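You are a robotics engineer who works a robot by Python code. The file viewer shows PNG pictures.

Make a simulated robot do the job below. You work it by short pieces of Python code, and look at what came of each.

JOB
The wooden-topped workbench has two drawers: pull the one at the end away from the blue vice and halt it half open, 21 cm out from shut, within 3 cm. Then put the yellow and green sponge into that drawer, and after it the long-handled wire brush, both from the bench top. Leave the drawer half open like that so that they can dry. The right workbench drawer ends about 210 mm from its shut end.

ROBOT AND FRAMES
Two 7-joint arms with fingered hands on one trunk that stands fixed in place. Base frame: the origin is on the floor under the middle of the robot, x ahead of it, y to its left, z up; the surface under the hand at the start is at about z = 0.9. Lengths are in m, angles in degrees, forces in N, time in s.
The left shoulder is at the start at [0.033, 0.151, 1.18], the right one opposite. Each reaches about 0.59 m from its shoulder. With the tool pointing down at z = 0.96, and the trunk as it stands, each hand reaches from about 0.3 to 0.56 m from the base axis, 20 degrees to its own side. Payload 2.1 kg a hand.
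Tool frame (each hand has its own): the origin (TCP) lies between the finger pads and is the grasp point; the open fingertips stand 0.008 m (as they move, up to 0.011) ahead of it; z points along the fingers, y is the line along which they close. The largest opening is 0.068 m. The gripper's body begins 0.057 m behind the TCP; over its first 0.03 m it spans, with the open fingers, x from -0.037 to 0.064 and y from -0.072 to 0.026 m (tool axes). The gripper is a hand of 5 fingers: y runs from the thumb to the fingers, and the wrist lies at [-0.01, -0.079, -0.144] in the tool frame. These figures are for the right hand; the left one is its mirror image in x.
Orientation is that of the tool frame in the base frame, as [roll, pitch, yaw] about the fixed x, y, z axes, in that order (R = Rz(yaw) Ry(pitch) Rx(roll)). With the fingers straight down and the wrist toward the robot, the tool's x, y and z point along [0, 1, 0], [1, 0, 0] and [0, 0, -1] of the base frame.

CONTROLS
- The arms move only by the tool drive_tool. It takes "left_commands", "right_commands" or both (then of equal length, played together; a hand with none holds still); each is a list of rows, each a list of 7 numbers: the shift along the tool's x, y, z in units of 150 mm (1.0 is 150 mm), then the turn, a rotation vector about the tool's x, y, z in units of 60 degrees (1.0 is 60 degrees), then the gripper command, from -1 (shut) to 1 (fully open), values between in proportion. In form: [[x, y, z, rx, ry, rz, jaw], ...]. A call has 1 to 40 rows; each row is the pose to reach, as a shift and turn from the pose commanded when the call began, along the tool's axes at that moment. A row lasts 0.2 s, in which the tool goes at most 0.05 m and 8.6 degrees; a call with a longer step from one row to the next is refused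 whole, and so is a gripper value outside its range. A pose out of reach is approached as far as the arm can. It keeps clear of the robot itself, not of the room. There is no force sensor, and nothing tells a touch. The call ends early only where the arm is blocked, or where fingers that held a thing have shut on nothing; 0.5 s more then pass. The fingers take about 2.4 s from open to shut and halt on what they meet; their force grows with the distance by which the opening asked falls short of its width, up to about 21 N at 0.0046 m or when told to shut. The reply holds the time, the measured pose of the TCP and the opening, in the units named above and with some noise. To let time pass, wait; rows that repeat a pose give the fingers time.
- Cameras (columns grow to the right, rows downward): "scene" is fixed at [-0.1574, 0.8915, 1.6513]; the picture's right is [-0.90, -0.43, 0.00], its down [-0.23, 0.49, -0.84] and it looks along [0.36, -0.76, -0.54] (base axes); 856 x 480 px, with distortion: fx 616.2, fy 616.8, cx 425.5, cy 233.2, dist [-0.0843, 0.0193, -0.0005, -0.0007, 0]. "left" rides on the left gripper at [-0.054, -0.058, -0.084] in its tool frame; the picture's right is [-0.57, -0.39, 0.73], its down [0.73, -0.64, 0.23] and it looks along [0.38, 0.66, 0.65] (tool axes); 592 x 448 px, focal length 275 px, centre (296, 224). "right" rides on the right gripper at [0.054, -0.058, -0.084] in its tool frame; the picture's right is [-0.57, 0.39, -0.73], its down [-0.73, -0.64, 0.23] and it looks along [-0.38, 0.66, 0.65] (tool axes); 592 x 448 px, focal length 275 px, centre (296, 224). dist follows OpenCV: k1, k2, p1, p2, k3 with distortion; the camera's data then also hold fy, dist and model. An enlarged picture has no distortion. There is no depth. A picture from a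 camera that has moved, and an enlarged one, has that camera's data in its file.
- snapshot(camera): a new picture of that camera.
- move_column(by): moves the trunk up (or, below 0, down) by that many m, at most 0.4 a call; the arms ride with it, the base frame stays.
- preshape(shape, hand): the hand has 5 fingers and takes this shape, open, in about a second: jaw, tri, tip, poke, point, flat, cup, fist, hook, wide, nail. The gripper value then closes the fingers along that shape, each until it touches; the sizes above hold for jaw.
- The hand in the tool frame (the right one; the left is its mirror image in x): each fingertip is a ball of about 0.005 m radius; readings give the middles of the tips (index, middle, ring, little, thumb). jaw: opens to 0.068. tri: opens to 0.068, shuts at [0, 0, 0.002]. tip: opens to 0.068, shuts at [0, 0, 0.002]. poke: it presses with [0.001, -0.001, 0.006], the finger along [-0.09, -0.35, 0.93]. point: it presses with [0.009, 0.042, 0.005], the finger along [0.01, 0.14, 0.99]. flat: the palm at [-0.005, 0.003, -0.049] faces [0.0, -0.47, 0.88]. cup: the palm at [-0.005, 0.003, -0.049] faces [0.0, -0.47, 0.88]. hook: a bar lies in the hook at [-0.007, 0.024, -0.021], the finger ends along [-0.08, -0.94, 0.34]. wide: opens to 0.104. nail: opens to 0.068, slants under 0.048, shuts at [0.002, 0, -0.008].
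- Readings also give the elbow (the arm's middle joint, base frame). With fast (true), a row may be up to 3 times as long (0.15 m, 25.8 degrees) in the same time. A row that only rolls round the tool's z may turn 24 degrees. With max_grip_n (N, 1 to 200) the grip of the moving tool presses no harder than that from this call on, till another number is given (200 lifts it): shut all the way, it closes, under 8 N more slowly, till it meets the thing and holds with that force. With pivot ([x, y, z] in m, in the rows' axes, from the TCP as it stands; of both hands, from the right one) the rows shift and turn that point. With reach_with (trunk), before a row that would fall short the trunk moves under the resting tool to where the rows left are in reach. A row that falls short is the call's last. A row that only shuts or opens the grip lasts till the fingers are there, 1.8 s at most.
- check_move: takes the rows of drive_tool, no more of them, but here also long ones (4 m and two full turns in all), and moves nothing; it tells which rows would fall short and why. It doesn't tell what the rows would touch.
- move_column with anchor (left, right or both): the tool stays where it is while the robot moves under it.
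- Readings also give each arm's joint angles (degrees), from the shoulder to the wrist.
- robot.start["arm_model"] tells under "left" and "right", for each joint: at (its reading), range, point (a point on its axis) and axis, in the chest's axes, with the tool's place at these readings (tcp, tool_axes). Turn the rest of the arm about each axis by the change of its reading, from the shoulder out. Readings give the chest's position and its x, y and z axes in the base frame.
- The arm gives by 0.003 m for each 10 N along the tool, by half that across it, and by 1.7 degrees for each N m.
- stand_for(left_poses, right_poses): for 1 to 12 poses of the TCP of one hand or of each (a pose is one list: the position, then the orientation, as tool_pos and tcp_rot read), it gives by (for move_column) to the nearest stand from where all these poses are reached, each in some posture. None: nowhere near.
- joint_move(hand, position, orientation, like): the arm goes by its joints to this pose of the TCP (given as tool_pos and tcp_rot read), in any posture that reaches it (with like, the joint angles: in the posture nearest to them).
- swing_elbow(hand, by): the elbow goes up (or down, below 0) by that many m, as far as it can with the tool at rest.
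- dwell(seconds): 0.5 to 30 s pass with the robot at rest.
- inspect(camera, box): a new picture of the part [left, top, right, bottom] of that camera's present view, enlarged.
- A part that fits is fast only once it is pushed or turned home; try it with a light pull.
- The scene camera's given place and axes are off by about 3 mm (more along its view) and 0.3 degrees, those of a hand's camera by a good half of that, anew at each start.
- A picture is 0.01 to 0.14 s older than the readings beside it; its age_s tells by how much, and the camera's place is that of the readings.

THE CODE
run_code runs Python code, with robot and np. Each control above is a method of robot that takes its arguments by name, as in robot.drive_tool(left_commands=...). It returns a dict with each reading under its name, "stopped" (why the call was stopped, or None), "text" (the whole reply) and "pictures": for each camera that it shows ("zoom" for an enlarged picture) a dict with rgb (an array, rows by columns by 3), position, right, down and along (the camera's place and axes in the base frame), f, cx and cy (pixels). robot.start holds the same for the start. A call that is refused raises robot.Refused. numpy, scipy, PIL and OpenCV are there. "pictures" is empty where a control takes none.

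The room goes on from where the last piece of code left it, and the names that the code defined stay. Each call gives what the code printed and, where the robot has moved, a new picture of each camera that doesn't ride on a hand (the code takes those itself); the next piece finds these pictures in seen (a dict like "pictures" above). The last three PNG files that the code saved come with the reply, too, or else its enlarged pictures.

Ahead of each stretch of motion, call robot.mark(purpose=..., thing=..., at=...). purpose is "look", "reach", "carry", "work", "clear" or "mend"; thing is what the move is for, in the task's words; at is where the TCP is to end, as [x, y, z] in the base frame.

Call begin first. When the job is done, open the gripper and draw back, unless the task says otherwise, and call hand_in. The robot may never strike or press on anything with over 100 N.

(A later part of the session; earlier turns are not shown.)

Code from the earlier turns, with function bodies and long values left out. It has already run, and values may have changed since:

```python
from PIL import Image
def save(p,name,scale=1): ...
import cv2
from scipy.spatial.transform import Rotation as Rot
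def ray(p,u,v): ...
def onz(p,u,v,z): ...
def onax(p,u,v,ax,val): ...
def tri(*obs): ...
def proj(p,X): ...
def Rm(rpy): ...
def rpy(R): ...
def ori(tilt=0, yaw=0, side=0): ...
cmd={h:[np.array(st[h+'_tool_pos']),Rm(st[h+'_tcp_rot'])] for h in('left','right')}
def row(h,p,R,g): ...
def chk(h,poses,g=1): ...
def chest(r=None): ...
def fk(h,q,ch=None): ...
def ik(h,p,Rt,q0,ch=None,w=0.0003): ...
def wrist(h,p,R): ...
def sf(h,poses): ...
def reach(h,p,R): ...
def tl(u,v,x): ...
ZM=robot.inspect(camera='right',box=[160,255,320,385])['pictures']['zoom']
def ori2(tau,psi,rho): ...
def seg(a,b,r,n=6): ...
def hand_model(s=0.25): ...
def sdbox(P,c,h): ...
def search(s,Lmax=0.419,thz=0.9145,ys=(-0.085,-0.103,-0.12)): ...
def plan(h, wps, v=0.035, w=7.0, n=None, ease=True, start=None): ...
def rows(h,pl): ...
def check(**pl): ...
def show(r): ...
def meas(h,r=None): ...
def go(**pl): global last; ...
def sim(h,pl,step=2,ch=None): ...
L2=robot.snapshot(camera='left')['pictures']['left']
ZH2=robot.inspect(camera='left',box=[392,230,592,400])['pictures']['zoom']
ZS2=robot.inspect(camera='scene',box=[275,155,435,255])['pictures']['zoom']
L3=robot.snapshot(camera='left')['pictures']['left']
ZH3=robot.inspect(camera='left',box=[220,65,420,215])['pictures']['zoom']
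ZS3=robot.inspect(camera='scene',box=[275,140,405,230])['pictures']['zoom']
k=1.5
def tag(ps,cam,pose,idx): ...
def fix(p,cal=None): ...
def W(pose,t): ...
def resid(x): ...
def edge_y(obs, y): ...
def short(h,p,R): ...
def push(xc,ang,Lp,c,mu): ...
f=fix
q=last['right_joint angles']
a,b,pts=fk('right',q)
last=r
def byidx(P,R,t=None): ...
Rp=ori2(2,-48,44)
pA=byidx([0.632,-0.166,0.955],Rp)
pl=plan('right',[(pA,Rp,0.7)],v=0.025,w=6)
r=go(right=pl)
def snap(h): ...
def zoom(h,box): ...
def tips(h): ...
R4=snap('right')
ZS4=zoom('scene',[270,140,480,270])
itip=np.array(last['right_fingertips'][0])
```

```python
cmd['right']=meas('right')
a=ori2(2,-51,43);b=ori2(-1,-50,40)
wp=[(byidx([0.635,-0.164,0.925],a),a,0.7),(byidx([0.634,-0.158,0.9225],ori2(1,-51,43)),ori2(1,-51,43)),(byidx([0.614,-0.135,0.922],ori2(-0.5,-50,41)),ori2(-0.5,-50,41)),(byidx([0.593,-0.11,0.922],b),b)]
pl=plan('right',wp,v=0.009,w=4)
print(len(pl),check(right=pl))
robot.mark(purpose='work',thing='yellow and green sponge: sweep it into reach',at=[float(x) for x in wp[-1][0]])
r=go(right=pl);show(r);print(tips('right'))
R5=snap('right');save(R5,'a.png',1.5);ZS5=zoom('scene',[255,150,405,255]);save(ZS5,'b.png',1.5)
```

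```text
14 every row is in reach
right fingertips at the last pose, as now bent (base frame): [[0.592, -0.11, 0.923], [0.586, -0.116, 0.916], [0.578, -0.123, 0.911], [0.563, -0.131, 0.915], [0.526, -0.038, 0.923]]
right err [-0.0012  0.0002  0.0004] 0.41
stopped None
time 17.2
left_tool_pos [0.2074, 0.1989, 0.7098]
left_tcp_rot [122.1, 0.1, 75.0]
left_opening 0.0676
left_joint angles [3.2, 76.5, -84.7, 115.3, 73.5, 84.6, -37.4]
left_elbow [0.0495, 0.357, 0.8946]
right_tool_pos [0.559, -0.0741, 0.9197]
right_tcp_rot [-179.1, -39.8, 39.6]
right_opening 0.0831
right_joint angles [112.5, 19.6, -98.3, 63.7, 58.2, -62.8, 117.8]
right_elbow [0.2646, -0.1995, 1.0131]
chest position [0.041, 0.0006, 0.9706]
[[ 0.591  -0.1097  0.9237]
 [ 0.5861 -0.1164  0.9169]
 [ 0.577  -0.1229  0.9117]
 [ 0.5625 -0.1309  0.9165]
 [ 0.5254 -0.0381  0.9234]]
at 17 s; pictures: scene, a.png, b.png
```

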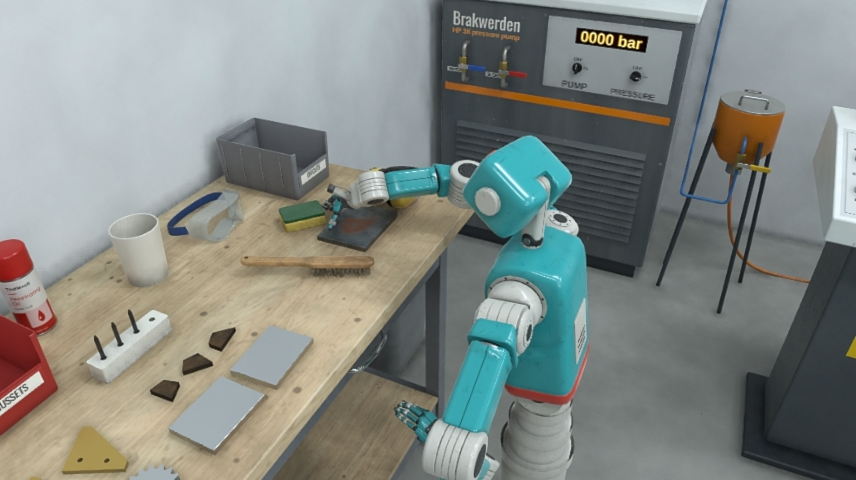

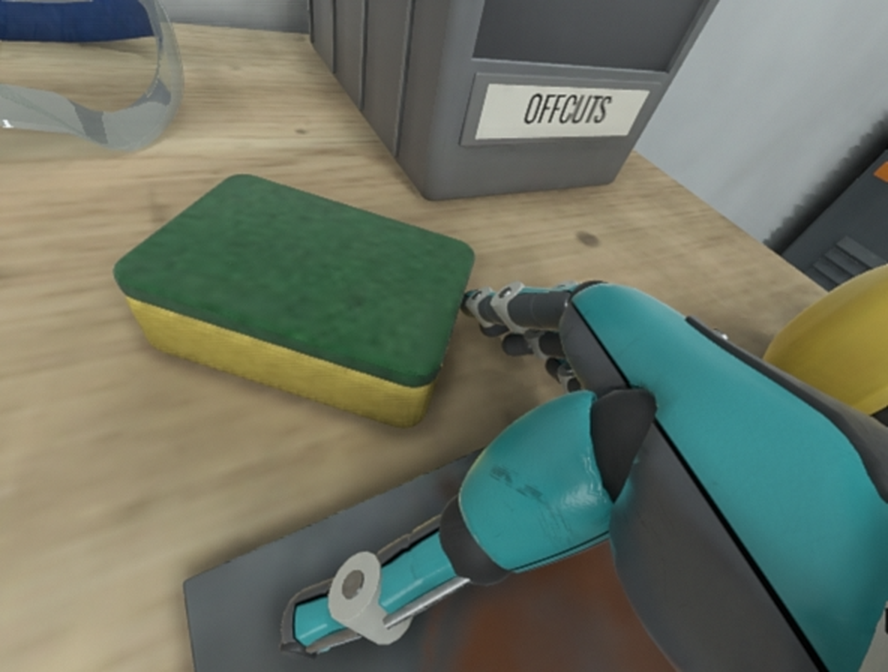

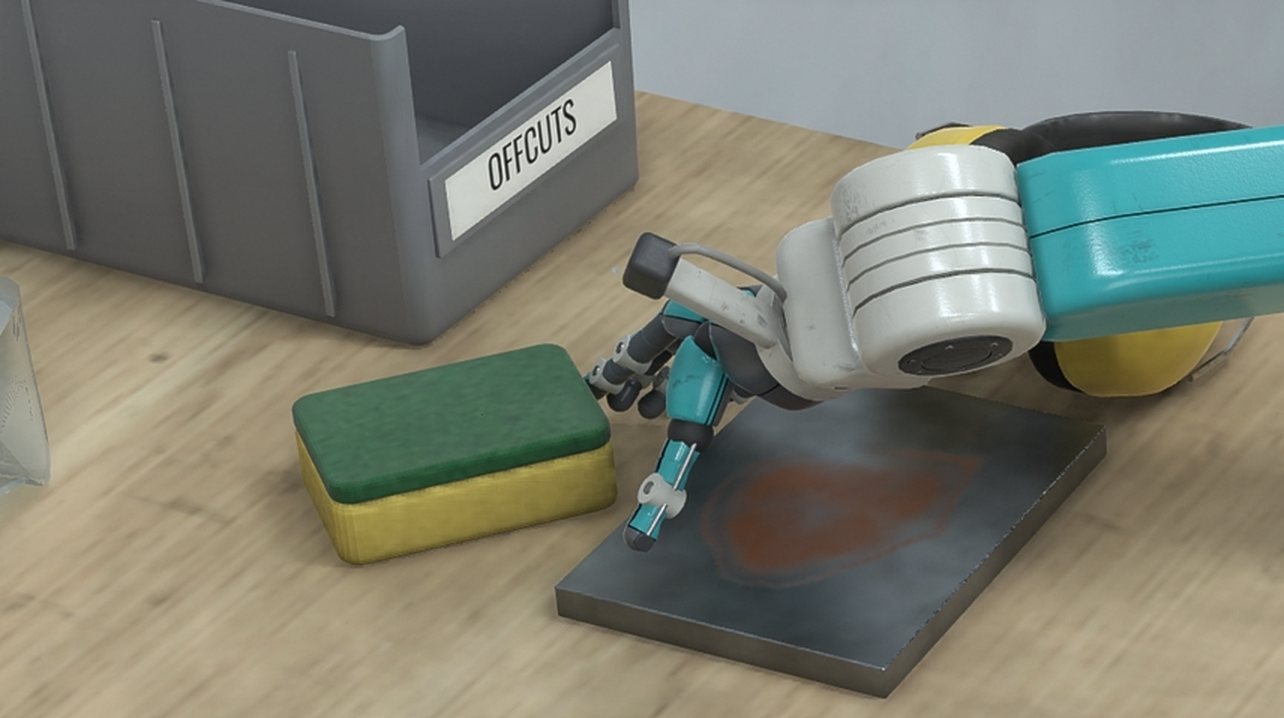

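```python
def greenrect(p,z,lo=None):
    im=np.asarray(p['rgb']).astype(int);m=((im[...,1]>im[...,0]+15)&(im[...,1]>im[...,2]+12)&(im[...,1]<135)).astype(np.uint8)
    m=cv2.morphologyEx(m,cv2.MORPH_OPEN,np.ones((3,3)))
    c=max(cv2.findContours(m,cv2.RETR_EXTERNAL,cv2.CHAIN_APPROX_NONE)[0],key=cv2.contourArea)[:,0]
    P=np.array([onz(p,u,v,z)[:2] for u,v in c[::2]])*1000
    return cv2.minAreaRect(P.astype(np.float32))
print(greenrect(R5,0.928),greenrect(ZS5,0.928))
print([onz(R5,u/k,v/k,0.931) for u,v in[(255,176),(462,241)]],[onz(R5,u/k,v/k,0.9245) for u,v in[(130,298),(405,385)]])
```

```text
((619.8592529296875, -65.22213745117188), (97.76178741455078, 70.55416870117188), 49.81060028076172) ((616.7642822265625, -65.48502349853516), (94.83135986328125, 74.10112762451172), 49.780860900878906)
[array([ 0.6681, -0.0561,  0.931 ]), array([ 0.6158, -0.1181,  0.931 ])] [array([ 0.6199, -0.0133,  0.9245]), array([ 0.5678, -0.0753,  0.9245])]
at 17 s; pictures: none, as the robot has not moved
```

```python
spc=np.array([0.618,-0.0655,0.9155]);sph=np.array([0.032,0.0475,0.0155]);Rsp=Rot.from_euler('z',-40.2,degrees=True).as_matrix()
sh=np.array([0.0557,-0.1516,0.968])
def clear(p,Rr,s_):
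    T,body=hand_model(s_);BP=np.array([b[0] for b in body]);BR=np.array([b[1] for b in body])
    B=BP@Rr.T+p
    d=sdbox((B-spc)@Rsp,0,sph)-BR;pl_=sdbox(B,np.array([0.487,-0.098,0.905]),np.array([0.06,0.08,0.006]))-BR
    return round(d.min(),4),int(d.argmin()),round(pl_.min(),4),round((B[:,2]-BR).min()-0.9,4)
for tau,psi,rho in[(10,-38,35),(13,-38,33),(13,-38,37),(13,-42,35),(12,-35,38),(15,-38,33)]:
  for e_,n_ in[(-0.02,-0.002),(-0.025,-0.002)]:
    Rr=ori2(tau,psi,rho);p=spc+Rsp@np.array([n_,e_,0]);p[2]=0.9085-(Rr@np.array([0,-0.039,0.001]))[2]
    w=wrist('right',p,Rr);T0=hand_model(0)[0]@Rr.T+p
    print(tau,psi,rho,e_,p,w,round(np.linalg.norm(w-sh),4),clear(p,Rr,0.5),T0[:,2].round(3),((T0-spc)@Rsp)[:,1].round(3))
```

```text
10 -38 35 -0.02 [ 0.6036 -0.0795  0.9161] [ 0.471  -0.0911  1.0129] 0.4221 (np.float64(0.001), 53, np.float64(0.0119), np.float64(0.006)) [0.923 0.916 0.913 0.917 0.908] [-0.014 -0.022 -0.033 -0.049 -0.021]
10 -38 35 -0.025 [ 0.6003 -0.0833  0.9161] [ 0.4678 -0.0949  1.0129] 0.4184 (np.float64(0.001), 53, np.float64(0.0087), np.float64(0.006)) [0.923 0.916 0.913 0.917 0.908] [-0.019 -0.027 -0.038 -0.054 -0.026]
13 -38 33 -0.02 [ 0.6036 -0.0795  0.9181] [ 0.469  -0.0845  1.0127] 0.4211 (np.float64(0.0022), 53, np.float64(0.0122), np.float64(0.0056)) [0.927 0.921 0.917 0.922 0.908] [-0.014 -0.023 -0.034 -0.049 -0.021]
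13 -38 33 -0.025 [ 0.6003 -0.0833  0.9181] [ 0.4658 -0.0884  1.0127] 0.4173 (np.float64(0.0022), 53, np.float64(0.009), np.float64(0.0056)) [0.927 0.921 0.917 0.922 0.908] [-0.019 -0.028 -0.039 -0.054 -0.026]
13 -38 37 -0.02 [ 0.6036 -0.0795  0.9181] [ 0.4653 -0.0916  1.0065] 0.4158 (np.float64(0.0014), 53, np.float64(0.012), np.float64(0.0054)) [0.927 0.92  0.916 0.92  0.908] [-0.014 -0.022 -0.033 -0.049 -0.021]
13 -38 37 -0.025 [ 0.6003 -0.0833  0.9181] [ 0.4621 -0.0954  1.0065] 0.4121 (np.float64(0.0014), 53, np.float64(0.0088), np.float64(0.0054)) [0.927 0.92  0.916 0.92  0.908] [-0.019 -0.027 -0.038 -0.054 -0.026]
13 -42 35 -0.02 [ 0.6036 -0.0795  0.9181] [ 0.4669 -0.0786  1.0096] 0.4197 (np.float64(0.0016), 32, np.float64(0.0141), np.float64(0.0055)) [0.927 0.921 0.917 0.921 0.908] [-0.017 -0.025 -0.036 -0.052 -0.018]
13 -42 35 -0.025 [ 0.6003 -0.0833  0.9181] [ 0.4636 -0.0824  1.0096] 0.4158 (np.float64(0.0029), 53, np.float64(0.0109), np.float64(0.0055)) [0.927 0.921 0.917 0.921 0.908] [-0.022 -0.03  -0.041 -0.057 -0.023]
12 -35 38 -0.02 [ 0.6036 -0.0795  0.9174] [ 0.4666 -0.1014  1.0059] 0.4157 (np.float64(0.0), 53, np.float64(0.0106), np.float64(0.0055)) [0.926 0.919 0.915 0.918 0.908] [-0.012 -0.02  -0.03  -0.046 -0.023]
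12 -35 38 -0.025 [ 0.6003 -0.0833  0.9174] [ 0.4634 -0.1053  1.0059] 0.4121 (np.float64(0.0), 53, np.float64(0.0073), np.float64(0.0055)) [0.926 0.919 0.915 0.918 0.908] [-0.017 -0.025 -0.035 -0.051 -0.028]
15 -38 33 -0.02 [ 0.6036 -0.0795  0.9194] [ 0.4665 -0.0825  1.0103] 0.4187 (np.float64(0.0027), 53, np.float64(0.0124), np.float64(0.0053)) [0.93  0.923 0.92  0.925 0.908] [-0.014 -0.023 -0.034 -0.049 -0.021]
15 -38 33 -0.025 [ 0.6003 -0.0833  0.9194] [ 0.4632 -0.0864  1.0103] 0.4149 (np.float64(0.0027), 53, np.float64(0.0092), np.float64(0.0053)) [0.93  0.923 0.92  0.925 0.908] [-0.019 -0.028 -0.039 -0.054 -0.026]
at 17 s; pictures: none, as the robot has not moved
```

```python
def sp(n_,e_,z): 
    p=spc+Rsp@np.array([n_,e_,0]);p[2]=z;return p
Rg=ori2(13,-40,36)
cmd['right']=meas('right')
wp=[(sp(-0.012,-0.063,0.924),ori2(4,-44,37),0.7),(sp(-0.001,-0.042,0.926),ori2(10,-41,36)),(sp(-0.001,-0.023,0.918),Rg)]
pl=plan('right',wp,v=0.013,w=4)
for a in pl: print(a[0],clear(a[0],a[1],0.5))
print(check(right=pl))
robot.mark(purpose='reach',thing='yellow and green sponge',at=[float(x) for x in wp[-1][0]])
r=go(right=pl);show(r);print(tips('right'))
R6=snap('right');save(R6,'a.png',1.5);ZS6=zoom('scene',[255,150,405,255]);save(ZS6,'b.png',1.5)
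```

```text
[ 0.5594 -0.084   0.9206] (np.float64(0.0054), 11, np.float64(0.0076), np.float64(0.0087))
[ 0.5619 -0.0975  0.9221] (np.float64(0.0124), 11, np.float64(0.0079), np.float64(0.0117))
[ 0.5659 -0.1049  0.9234] (np.float64(0.0138), 11, np.float64(0.008), np.float64(0.0146))
[ 0.5719 -0.1051  0.9246] (np.float64(0.0096), 11, np.float64(0.0076), np.float64(0.0176))
[ 0.5833 -0.1007  0.9257] (np.float64(0.0074), 11, np.float64(0.0061), np.float64(0.0171))
[ 0.5927 -0.095   0.9257] (np.float64(0.0051), 55, np.float64(0.0069), np.float64(0.015))
[ 0.5993 -0.0875  0.9216] (np.float64(0.0023), 54, np.float64(0.0094), np.float64(0.0096))
[ 0.6024 -0.0824  0.918 ] (np.float64(0.0013), 53, np.float64(0.0119), np.float64(0.0054))
every row is in reach
right fingertips at the last pose, as now bent (base frame): [[0.639, -0.111, 0.933], [0.635, -0.119, 0.927], [0.629, -0.128, 0.923], [0.616, -0.137, 0.927], [0.564, -0.053, 0.91]]
right err [ 0.0014 -0.0004 -0.0013] 0.46
stopped None
time 19.2
left_tool_pos [0.2074, 0.199, 0.7097]
left_tcp_rot [122.1, 0.1, 75.0]
left_opening 0.0676
left_joint angles [3.2, 76.5, -84.7, 115.4, 73.5, 84.6, -37.5]
left_elbow [0.0495, 0.357, 0.8946]
right_tool_pos [0.6038, -0.0828, 0.9167]
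right_tcp_rot [164.0, -35.3, 59.6]
right_opening 0.0831
right_joint angles [107.8, 10.9, -98.5, 40.8, 55.4, -46.6, 96.1]
right_elbow [0.2728, -0.1684, 0.9987]
chest position [0.0412, 0.0009, 0.9706]
[[ 0.6399 -0.1106  0.9319]
 [ 0.6371 -0.1193  0.9261]
 [ 0.6299 -0.1283  0.9216]
 [ 0.6163 -0.1376  0.9264]
 [ 0.565  -0.0534  0.9087]]
at 19 s; pictures: scene, a.png, b.png
```

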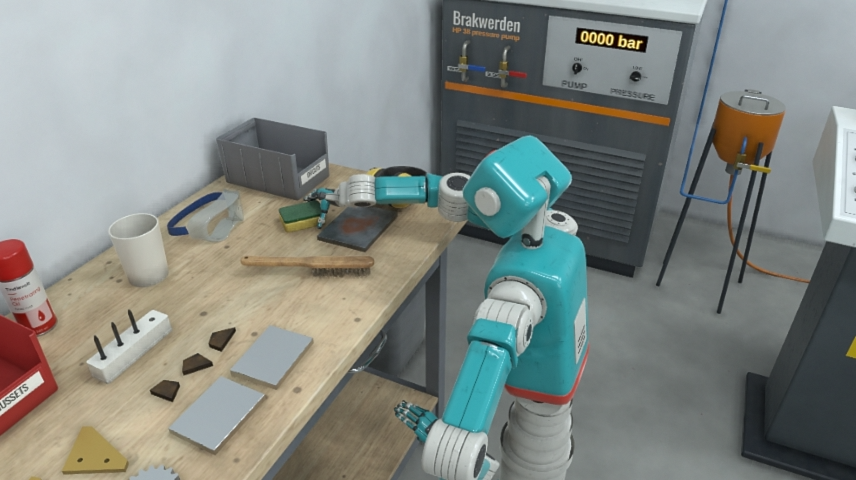

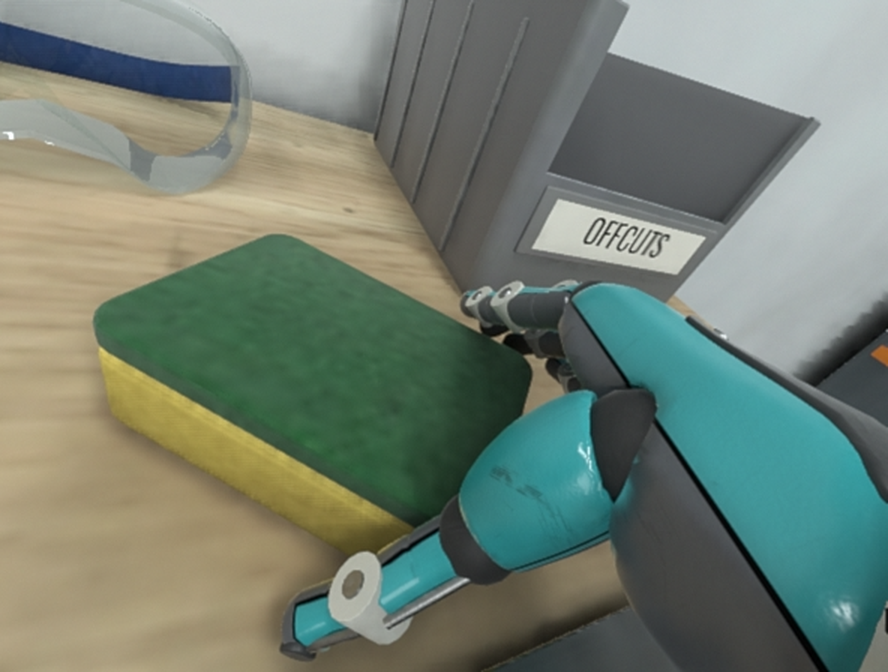

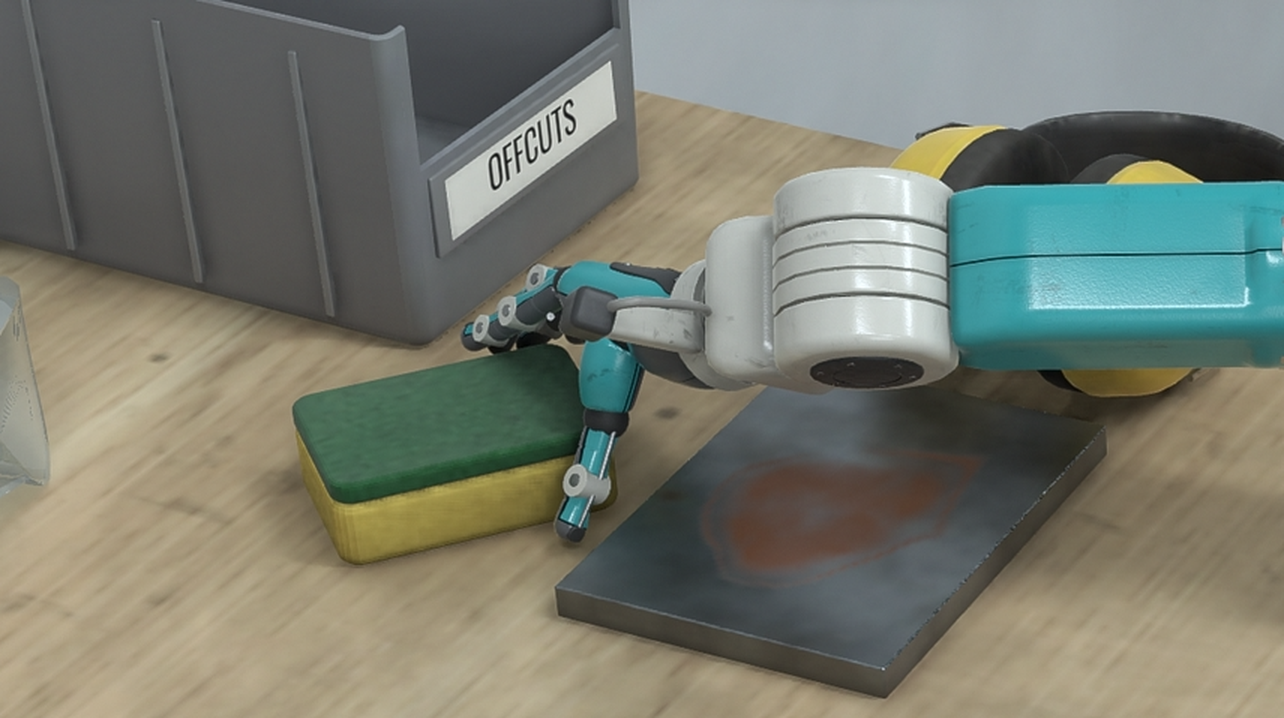

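```python
r=go(right=[(cmd['right'][0],cmd['right'][1],-1.0)],max_grip_n=8);show(r);print(r['right_fingertips'],tips('right'))
R7=snap('right');save(R7,'a.png',1.5);ZS7=zoom('scene',[255,150,405,255]);save(ZS7,'b.png',1.5)
```

```text
right err [ 0.0011 -0.0003 -0.0009] 0.46
stopped None
time 21.7
left_tool_pos [0.2073, 0.199, 0.7097]
left_tcp_rot [122.1, 0.1, 75.0]
left_opening 0.0676
left_joint angles [3.2, 76.5, -84.7, 115.4, 73.5, 84.6, -37.5]
left_elbow [0.0495, 0.357, 0.8946]
right_tool_pos [0.6035, -0.0827, 0.9171]
right_tcp_rot [164.0, -35.3, 59.6]
right_opening 0.0591
right_joint angles [107.8, 10.9, -98.5, 40.8, 55.4, -46.6, 96.2]
right_elbow [0.2728, -0.1684, 0.9987]
chest position [0.0409, 0.0009, 0.9707]
[[0.0042, 0.03, 0.0035], [-0.0083, 0.0264, 0.0023], [-0.0186, 0.0266, 0.0004], [-0.0279, 0.0277, -0.0081], [0.0006, -0.0296, 0.0028]] [[ 0.6295 -0.0973  0.9235]
 [ 0.621  -0.1042  0.9164]
 [ 0.6159 -0.1123  0.912 ]
 [ 0.6085 -0.1224  0.9136]
 [ 0.583  -0.0629  0.9086]]
at 22 s; pictures: scene, a.png, b.png
```

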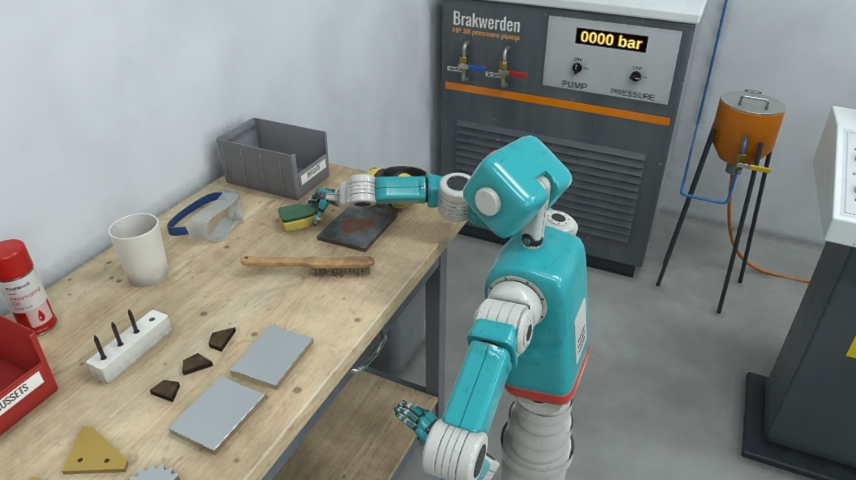

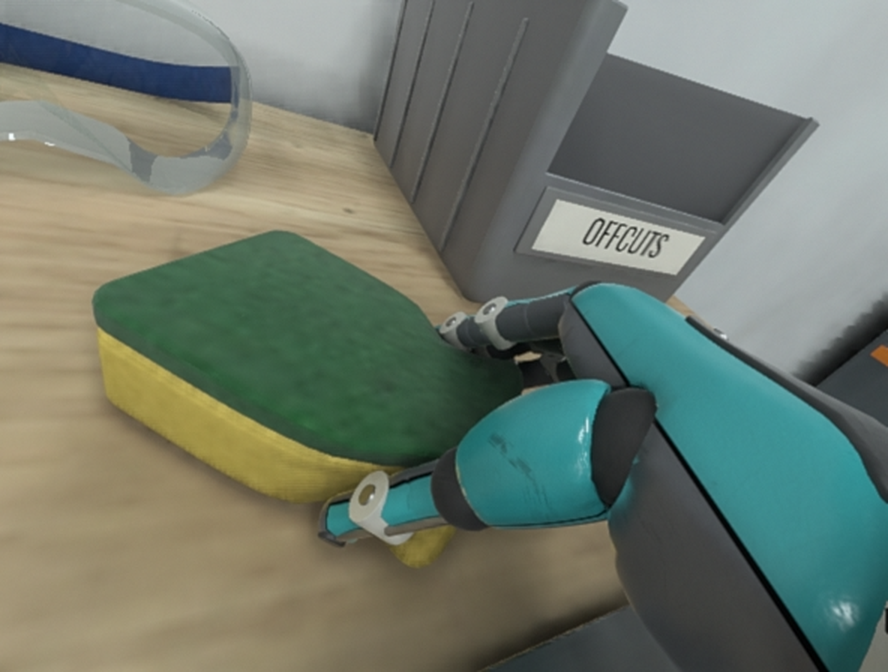

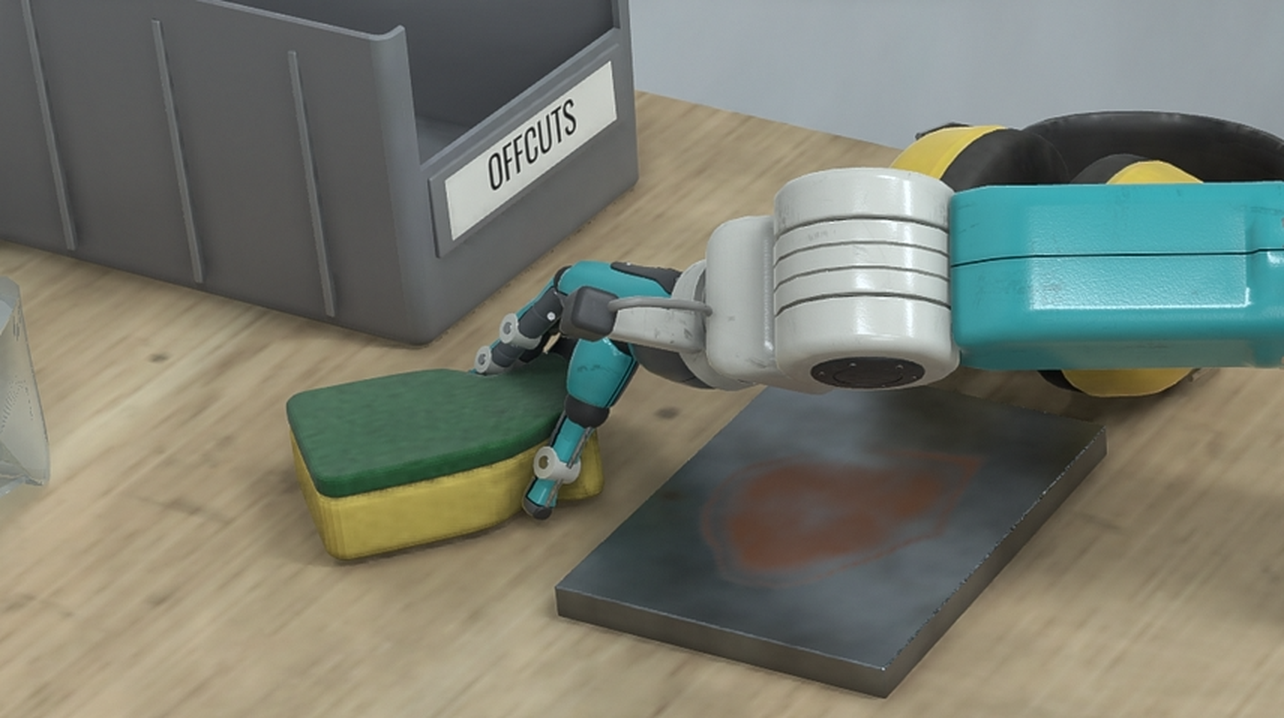

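```python
grasp_sp=meas('right');sp_in_tool=(grasp_sp[1].T@(spc+np.array([0.003,0,0])-grasp_sp[0]),grasp_sp[1].T@Rsp)
robot.mark(purpose='carry',thing='yellow and green sponge',at=[0.56,-0.085,0.99])
pl=plan('right',[([0.595,-0.083,0.95],Rg,-1),([0.56,-0.085,0.99],Rg,-1)],v=0.02)
r=go(right=pl);show(r)
R8=snap('right');save(R8,'a.png',1.5)
print('mid',tri((f(ZH2),662/k,397/k),(f(ZH3),380/k,328/k)))
print('right foot',tri((f(ZH2),783/k,97/k),(f(ZH3),613/k,158/k)))
print('left bend',tri((f(ZH2),440/k,560/k),(f(ZH3),225/k,528/k)))
print('right bend',tri((f(ZH2),845/k,195/k),(f(ZH3),545/k,135/k)))
xf=0.353
print('left foot',onax(f(ZH2),305/k,535/k,0,xf))
print('bar sides',onz(f(ZH2),630/k,355/k,0.798),onz(f(ZH2),690/k,420/k,0.798))
print('top/drawer junction',[onax(f(L3),u/k,v/k,0,xf) for u,v in[(551,0),(325,282)]])
print('top lower edge',edge_y([(L2,(888,194),(565,515)),(L3,(466,0),(240,290))],0.14))
print('top upper edge',edge_y([(L2,(888,62),(480,490)),(L3,(395,0),(130,355))],0.14))
print('drawer bottom edge',[onax(f(L3),u/k,v/k,0,xf) for u,v in[(800,0),(410,430)]],[onax(f(ZH2),u/k,v/k,0,xf) for u,v in[(888,475),(660,670)]])
im=np.clip((np.asarray(L3['rgb'])/255.)**0.6*300,0,255).astype(np.uint8);Image.fromarray(im).resize((1184,896)).save('b.png')
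ZD=zoom('scene',[370,210,480,330]);save(ZD,'c.png',1.5)
```

```text
right err [-0.0003 -0.0008 -0.0023] 0.32
stopped None
time 23.5
left_tool_pos [0.2074, 0.1989, 0.7098]
left_tcp_rot [122.1, 0.1, 75.0]
left_opening 0.0676
left_joint angles [3.2, 76.6, -84.7, 115.4, 73.5, 84.6, -37.4]
left_elbow [0.0495, 0.357, 0.8946]
right_tool_pos [0.5597, -0.0858, 0.9877]
right_tcp_rot [163.9, -35.2, 59.5]
right_opening 0.0586
right_joint angles [121.1, 21.6, -99.0, 64.0, 59.2, -60.2, 101.1]
right_elbow [0.2537, -0.2048, 1.0437]
chest position [0.041, 0.0005, 0.9704]
mid (array([0.3125, 0.1453, 0.797 ]), [0.0007, 0.0007])
right foot (array([0.3535, 0.0818, 0.7986]), [0.0002, 0.0002])
left bend (array([0.3191, 0.1918, 0.7977]), [0.0001, 0.0001])
right bend (array([0.317 , 0.0999, 0.7983]), [0.0014, 0.0014])
left foot [0.353  0.2099 0.7998]
bar sides [0.3256 0.1423 0.798 ] [0.3019 0.1473 0.798 ]
top/drawer junction [array([0.353, 0.005, 0.856]), array([0.353 , 0.2371, 0.8544])]
top lower edge (array([0.2988, 0.8627]), array([0., 0.]))
top upper edge (array([0.2991, 0.898 ]), array([-0.,  0.]))
drawer bottom edge [array([ 0.353 , -0.0622,  0.7392]), array([0.353 , 0.2679, 0.7399])] [array([0.353 , 0.1254, 0.741 ]), array([0.353 , 0.1813, 0.7411])]
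at 23 s; pictures: scene, a.png, b.png, c.png
```

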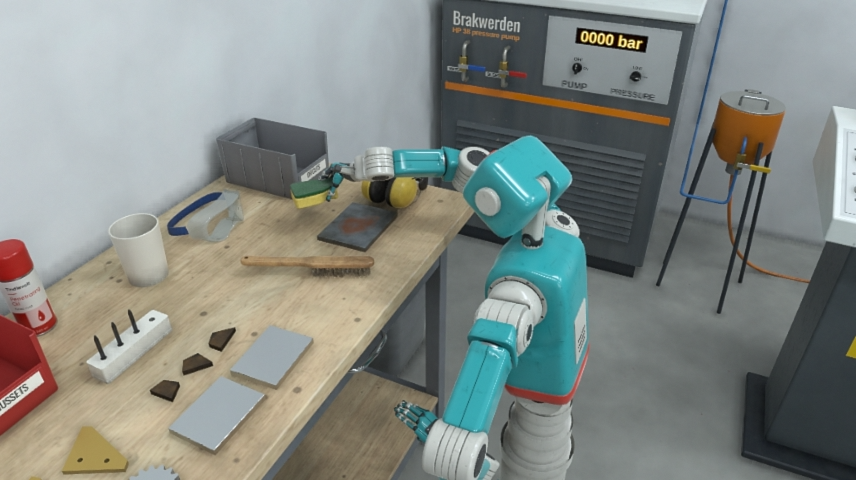

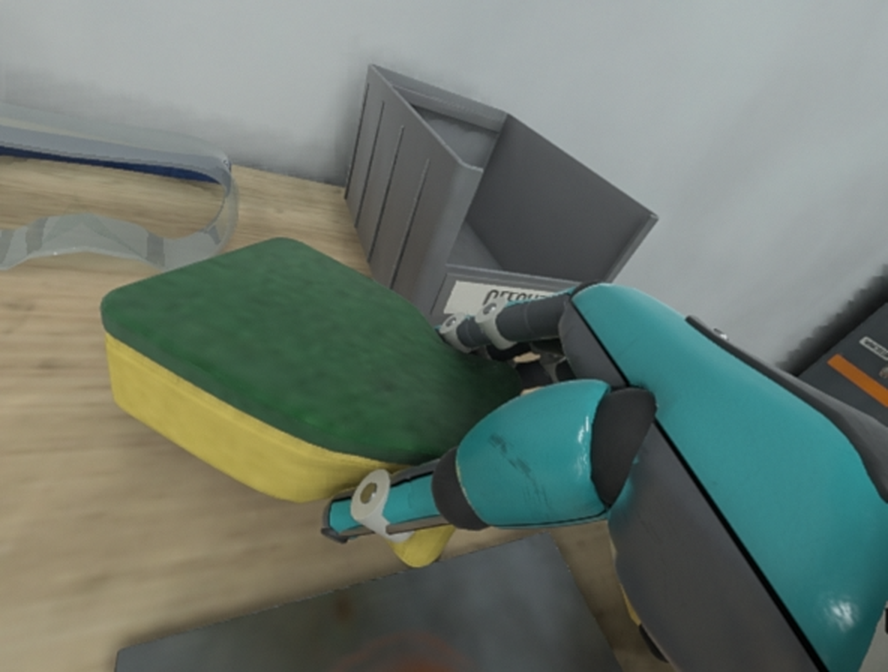

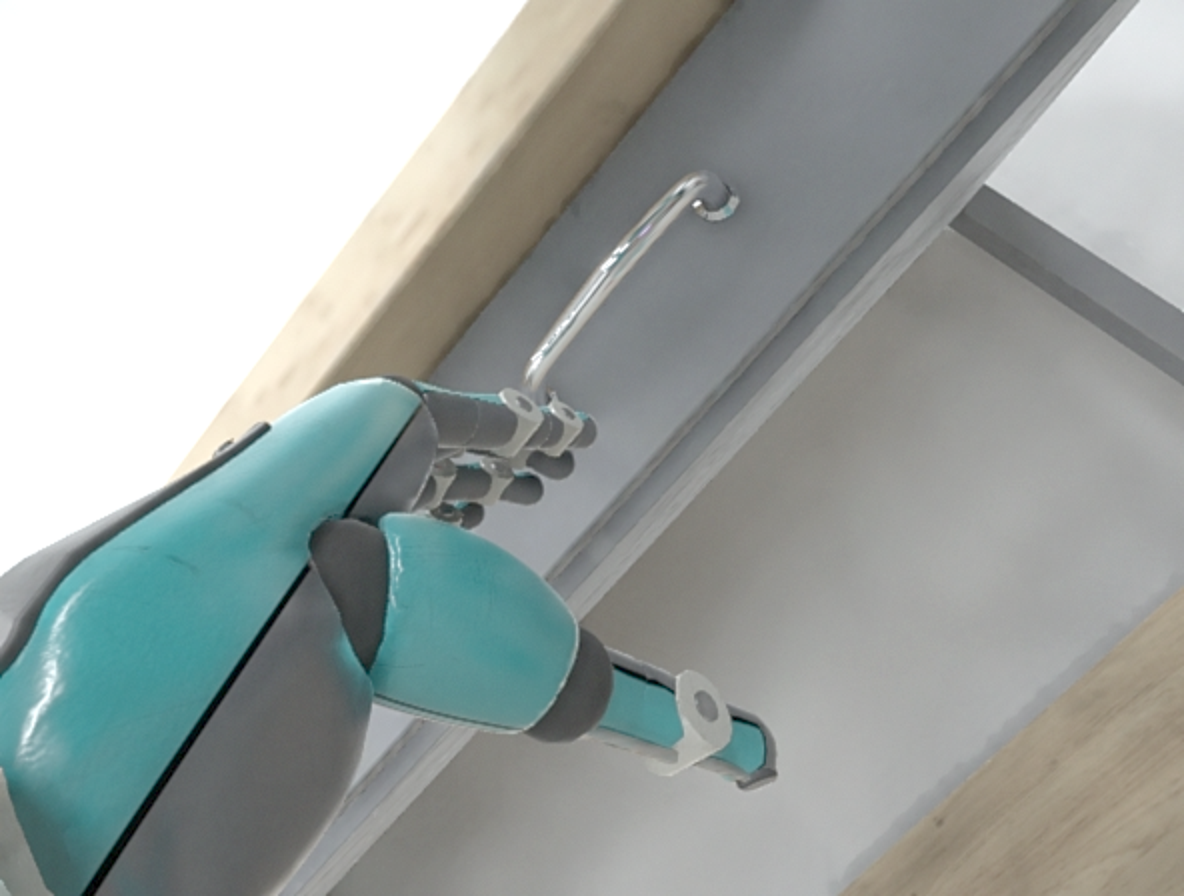

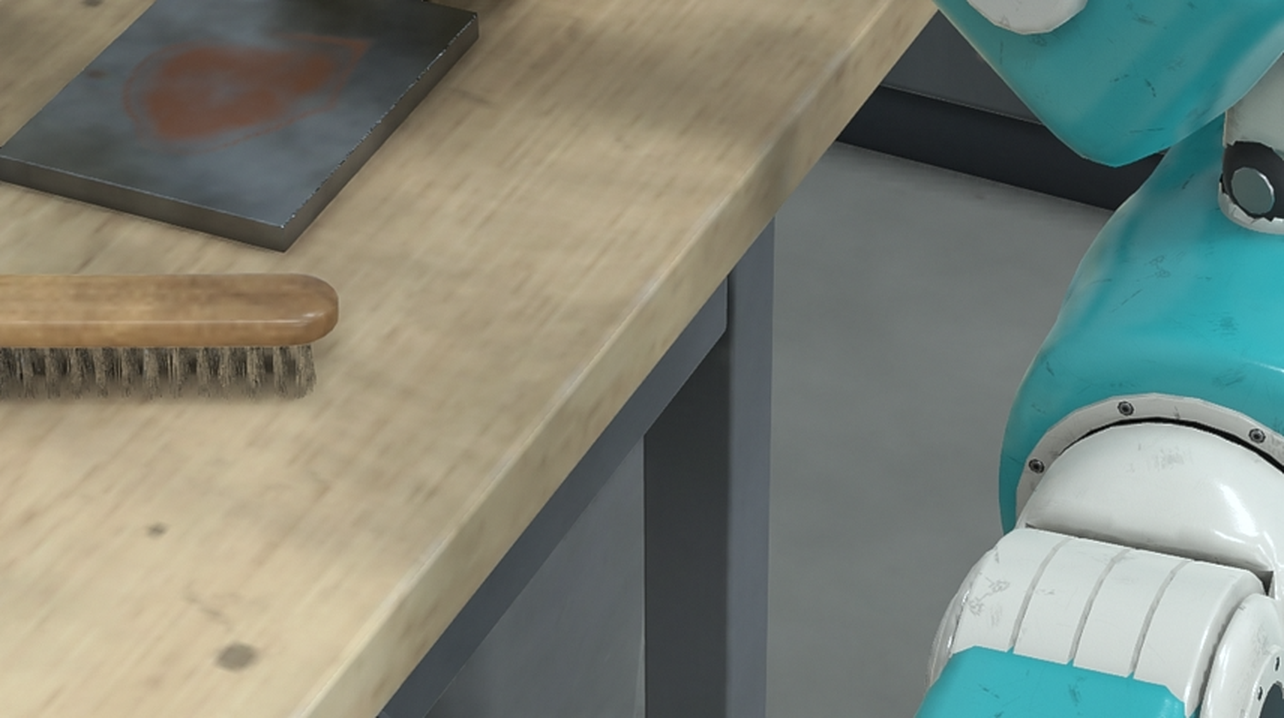

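```python
robot.mark(purpose='reach',thing='handle of the right workbench drawer',at=[0.32,0.16,0.775])
r=robot.move_column(by=0.18);last=r;show(r)
r=robot.preshape(shape='hook',hand='left');last=r;print(r['text'])
for h in('left','right'): cmd[h]=meas(h)
L9=snap('left');save(L9,'a.png',1.5);R9=snap('right');save(R9,'b.png',1.0)
ZS9=zoom('scene',[340,300,520,440]);save(ZS9,'c.png',1.5)
```

```text
stopped None
time 26.2
left_tool_pos [0.2087, 0.1996, 0.8895]
left_tcp_rot [121.8, -0.1, 75.0]
left_opening 0.0676
left_joint angles [-16.8, 74.2, -62.0, 114.3, 72.6, 75.6, -34.9]
left_elbow [0.0169, 0.3562, 1.0704]
right_tool_pos [0.5609, -0.0847, 1.1682]
right_tcp_rot [164.3, -35.0, 59.4]
right_opening 0.0586
right_joint angles [94.1, 9.2, -47.9, 49.0, 24.5, -70.3, 76.0]
right_elbow [0.2491, -0.1671, 1.1692]
chest position [0.019, 0.0018, 1.1519]
time: 27.9
left_tool_pos: [0.2084, 0.1999, 0.8894]
left_tcp_rot: [121.8, -0.1, 74.9]
left_opening: 0.0401
left_shape: hook
left_fingertips: [[-0.0053, 0.0237, -0.01], [0.0072, 0.0262, -0.0057], [0.0187, 0.0215, -0.0099], [0.0309, 0.0157, -0.019], [-0.0304, 0.0329, -0.0281]]
left_joint angles: [-16.8, 74.3, -62.1, 114.3, 72.6, 75.7, -34.8]
left_elbow: [0.0169, 0.3562, 1.0704]
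right_tool_pos: [0.561, -0.0857, 1.1689]
right_tcp_rot: [164.0, -35.1, 59.6]
right_opening: 0.0586
right_shape: wide
right_fingertips: [[0.004, 0.03, 0.0044], [-0.0081, 0.0263, 0.0017], [-0.0179, 0.0264, -0.0007], [-0.0279, 0.0277, -0.0081], [0.0004, -0.0281, 0.0046]]
right_joint angles: [94.2, 9.2, -48.0, 49.0, 24.6, -70.4, 76.0]
right_elbow: [0.2491, -0.1671, 1.1692]
trunk travel left (down, up): [-0.39, 0.514]
chest position: [0.0189, 0.0017, 1.1519]
chest axes: [[0.9975, -0.0001, -0.0704], [0.0, 1.0, -0.0013], [0.0704, 0.0013, 0.9975]]
at 28 s; pictures: scene, a.png, b.png, c.png
```

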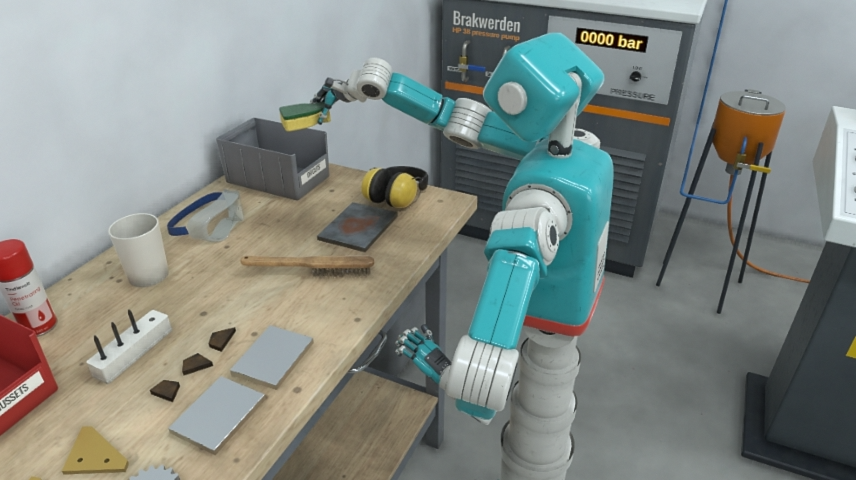

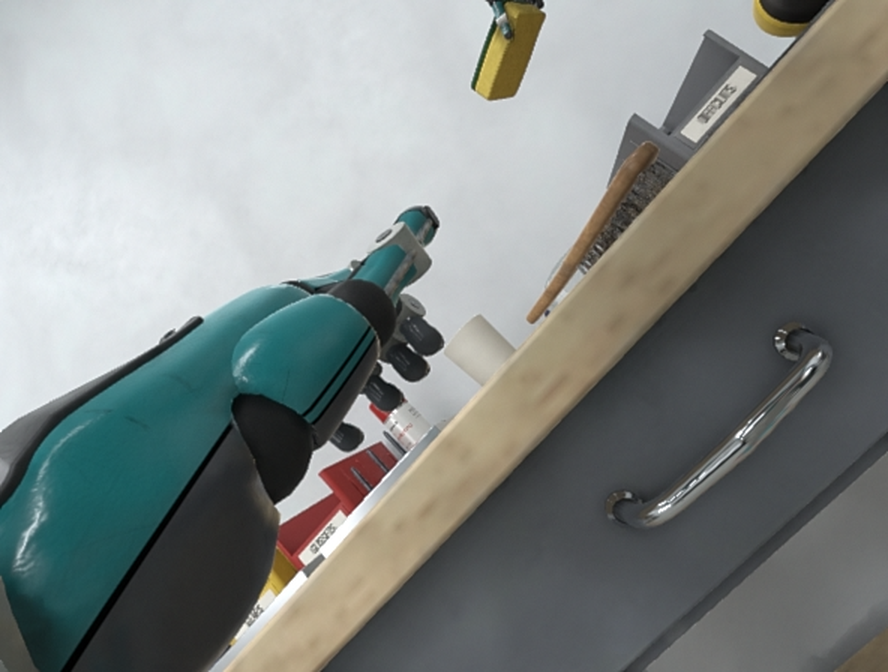

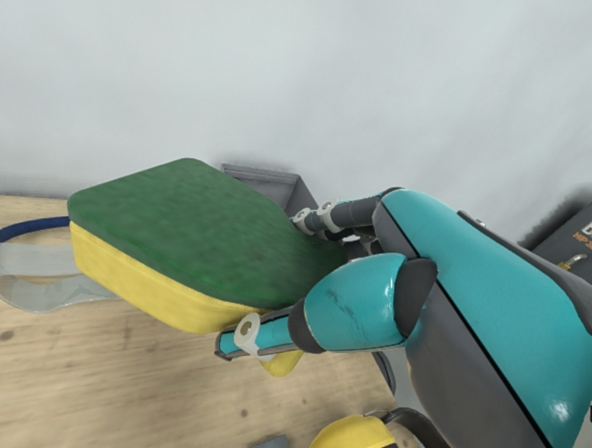

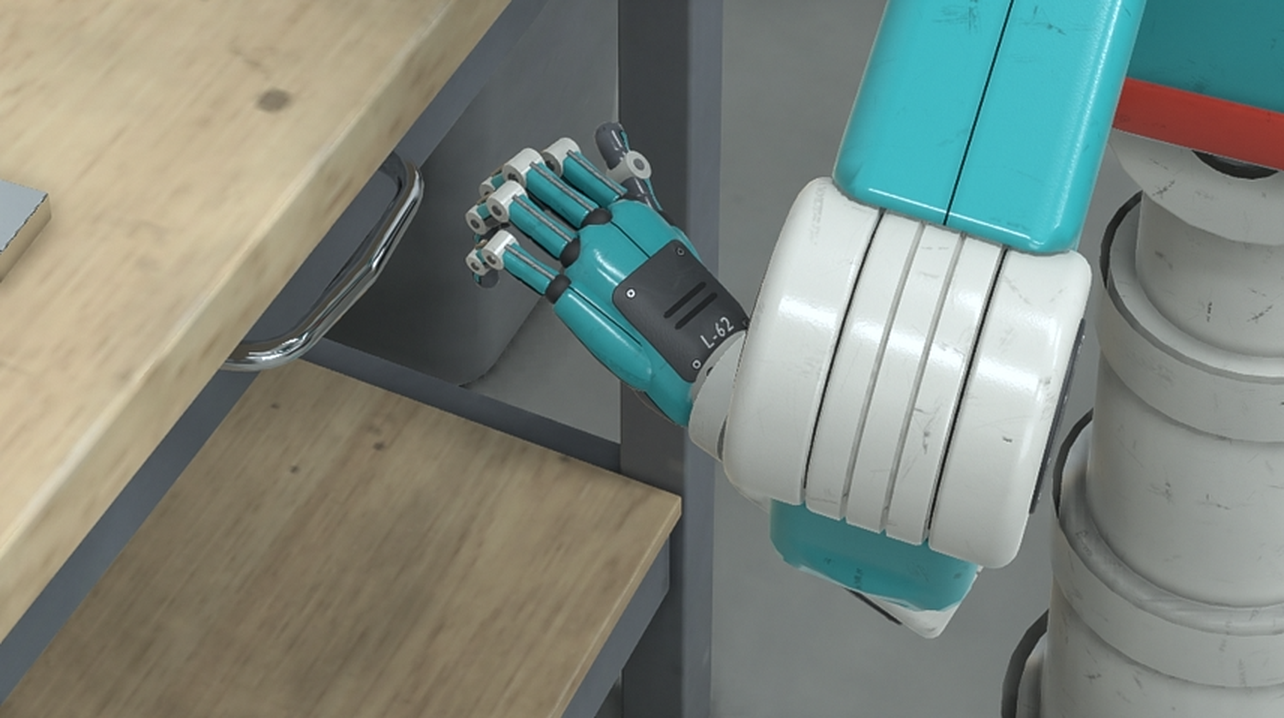

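```python
print('bar r',58/k/ZH3['f']*np.linalg.norm(np.array([0.3125,0.145,0.797])-ZH3['position'])/2)
print(tri((L9,742/k,443/k),(f(ZH3),380/k,328/k)),onax(L9,793/k,341/k,0,0.353),onax(L9,623/k,507/k,0,0.353))
barpts=np.array([(0.353,0.082),(0.33,0.086),(0.318,0.100),(0.3125,0.1458),(0.318,0.192),(0.33,0.206),(0.353,0.21)])
BAR=np.array([np.r_[barpts[i]*(1-t)+barpts[i+1]*t,0.798] for i in range(6) for t in np.linspace(0,1,30)])
HT=np.array(last['left_fingertips'])
def hookcl(p,Rr):
    out=[]
    for i in range(4):
        d=HT[i]+0.014*np.array([0,0.94,-0.34]);pp=d+0.02*np.array([0,0.2,-0.98])
        P=np.array([a for a,_ in seg(HT[i],d,0)+seg(d,pp,0)+seg(pp,[HT[i][0],0.018,-0.055],0)])@Rr.T+p
        out.append(np.linalg.norm(P[:,None]-BAR[None],axis=2).min()-0.0105)
    P=np.array([a for a,_ in seg(HT[4],[-0.012,-0.01,-0.06],0,12)])@Rr.T+p
    out.append(np.linalg.norm(P[:,None]-BAR[None],axis=2).min()-0.011)
    d=p+Rr@(HT[1]+0.014*np.array([0,0.94,-0.34]));pp=p+Rr@np.array([0.007,0.043,-0.031])
    return np.array(out).round(4),round(0.353-d[0]-0.006,4),round(0.862-pp[2]-0.006,4)
Rk=ori(62,-20);hb=np.array([0.007,0.027,-0.024])
seat=np.array([0.3135,0.155,0.798])-Rk@hb;print(seat)
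for dx,dz in[(-0.03,0.032),(0,0.031),(0.008,0.027),(0.011,0.018),(0.011,0.012),(0.010,0.006),(0.008,0.002),(0.005,0),(0.002,0),(0,0)]:
    print(dx,dz,hookcl(seat+np.array([dx,0,dz]),Rk))
print(chk('left',[(seat+np.array([dx,0,dz]),Rk) for dx,dz in[(-0.05,0.035),(0.01,0.03),(0.01,0),(-0.1,0),(-0.21,0),(-0.2,0.04)]]))
```

```text
bar r 0.005644668867279507
(array([0.3144, 0.1445, 0.7978]), [0.0002, 0.0002]) [0.353  0.0826 0.8006] [0.353  0.2088 0.8004]
[0.3191 0.1455 0.7629]
-0.03 0.032 (array([0.0221, 0.0164, 0.0165, 0.0215, 0.0489]), np.float64(0.0467), np.float64(0.0086))
0 0.031 (array([0.0119, 0.0161, 0.0125, 0.0087, 0.0294]), np.float64(0.0167), np.float64(0.0096))
0.008 0.027 (array([0.012 , 0.0187, 0.0149, 0.0087, 0.0217]), np.float64(0.0087), np.float64(0.0136))
0.011 0.018 (array([0.0086, 0.0172, 0.0135, 0.0059, 0.0126]), np.float64(0.0057), np.float64(0.0226))
0.011 0.012 (array([0.0068, 0.0133, 0.0124, 0.0049, 0.0076]), np.float64(0.0057), np.float64(0.0286))
0.01 0.006 (array([0.006 , 0.008 , 0.0071, 0.0047, 0.0031]), np.float64(0.0067), np.float64(0.0346))
0.008 0.002 (array([0.0045, 0.0048, 0.0038, 0.0015, 0.0009]), np.float64(0.0087), np.float64(0.0386))
0.005 0 (array([ 0.0015,  0.0038,  0.003 , -0.0019,  0.0018]), np.float64(0.0117), np.float64(0.0406))
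0.002 0 (array([-0.0012,  0.0049,  0.0018, -0.0037,  0.0043]), np.float64(0.0147), np.float64(0.0406))
0 0 (array([-0.0031,  0.0042,  0.0005, -0.0051,  0.0061]), np.float64(0.0167), np.float64(0.0406))
every row is in reach
left fingertips at the last pose, as now bent (base frame): [[0.12, 0.14, 0.829], [0.128, 0.149, 0.829], [0.127, 0.163, 0.828], [0.121, 0.177, 0.827], [0.1, 0.119, 0.846]]
at 28 s; pictures: scene
```

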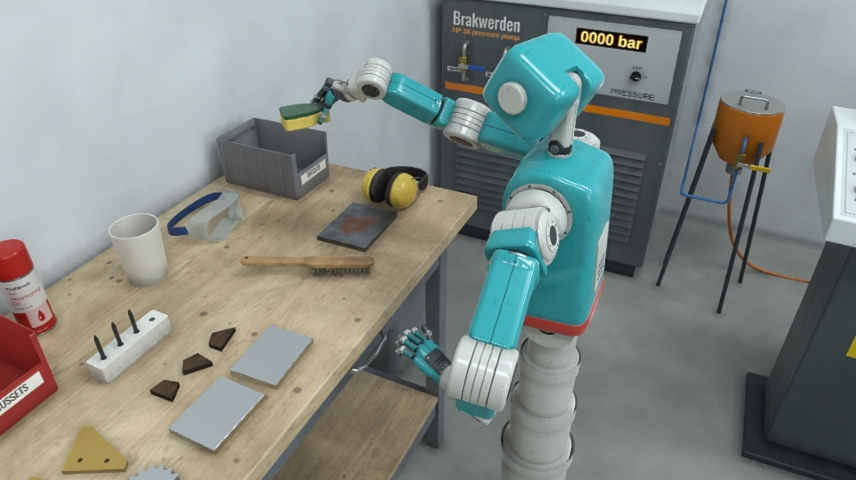

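```python
Rk=ori(65,-20);seat=np.array([0.3135,0.155,0.7985])-Rk@hb
def sk(dx,dz): return seat+np.array([dx,0,dz])
wp=[(sk(-0.065,0.05)+[0,0.015,0],ori(63,-19),1),(sk(-0.025,0.031),Rk),(sk(0.003,0.029),Rk),(sk(0.009,0.018),Rk)]
pl=plan('left',wp,v=0.02)
for a in pl: print(a[0],hookcl(a[0],a[1]))
robot.mark(purpose='reach',thing='handle of the right workbench drawer',at=[float(x) for x in sk(0.006,0)])
r=go(left=pl);show(r);print(tips('left'),hookcl(*meas('left')))
L10=snap('left');save(L10,'a.png',1.5)
ZS10=zoom('scene',[320,300,440,400]);save(ZS10,'c.png',1.5)
```

```text
[0.2105 0.1962 0.8814] (array([0.1403, 0.1356, 0.1374, 0.1449, 0.1621]), np.float64(0.1235), np.float64(-0.0783))
[0.2156 0.1894 0.8672] (array([0.1264, 0.1215, 0.123 , 0.1301, 0.1485]), np.float64(0.1188), np.float64(-0.064))
[0.223  0.182  0.8522] (array([0.1105, 0.1053, 0.1068, 0.1134, 0.1329]), np.float64(0.1119), np.float64(-0.0489))
[0.2319 0.1749 0.8387] (array([0.0949, 0.0894, 0.0909, 0.0971, 0.1177]), np.float64(0.1036), np.float64(-0.0354))
[0.2418 0.1682 0.8269] (array([0.0795, 0.0739, 0.0752, 0.0813, 0.1031]), np.float64(0.0941), np.float64(-0.0234))
[0.2525 0.1617 0.8166] (array([0.0646, 0.0589, 0.0601, 0.0661, 0.0893]), np.float64(0.0839), np.float64(-0.013))
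[0.2646 0.155  0.8075] (array([0.0492, 0.0435, 0.0445, 0.0503, 0.0753]), np.float64(0.0723), np.float64(-0.0038))
[0.2798 0.1481 0.7994] (array([0.0327, 0.0268, 0.0273, 0.0326, 0.0597]), np.float64(0.0578), np.float64(0.0044))
[0.296  0.1449 0.7949] (array([0.0184, 0.0142, 0.0132, 0.0168, 0.0449]), np.float64(0.0418), np.float64(0.0091))
[0.3147 0.1449 0.7938] (array([0.0111, 0.0136, 0.0101, 0.0076, 0.0322]), np.float64(0.0231), np.float64(0.0101))
[0.3264 0.1449 0.7905] (array([0.0114, 0.0178, 0.0139, 0.0077, 0.0225]), np.float64(0.0114), np.float64(0.0134))
[0.3298 0.1449 0.7819] (array([0.0078, 0.0162, 0.0125, 0.0049, 0.0137]), np.float64(0.008), np.float64(0.022))
left err [-0.002  -0.0006  0.0003] 0.24
stopped None
time 31.1
left_tool_pos [0.3278, 0.1443, 0.7822]
left_tcp_rot [115.1, 0.1, 70.2]
left_opening 0.0401
left_joint angles [15.4, 28.5, -65.9, 45.8, 52.4, 70.3, -4.2]
left_elbow [0.0886, 0.2352, 0.9541]
right_tool_pos [0.5612, -0.0861, 1.169]
right_tcp_rot [164.0, -35.1, 59.6]
right_opening 0.0586
right_joint angles [94.2, 9.3, -48.0, 49.4, 24.5, -70.6, 76.1]
right_elbow [0.2521, -0.17, 1.1691]
chest position [0.02, 0.0004, 1.1502]
[[0.3251 0.1395 0.8069]
 [0.3338 0.1496 0.8069]
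 [0.3339 0.1629 0.8056]
 [0.3282 0.1776 0.8042]
 [0.3061 0.1178 0.8234]] (array([0.0063, 0.0145, 0.0108, 0.0032, 0.0151]), np.float64(0.0099), np.float64(0.0217))
at 31 s; pictures: scene, a.png, c.png
```

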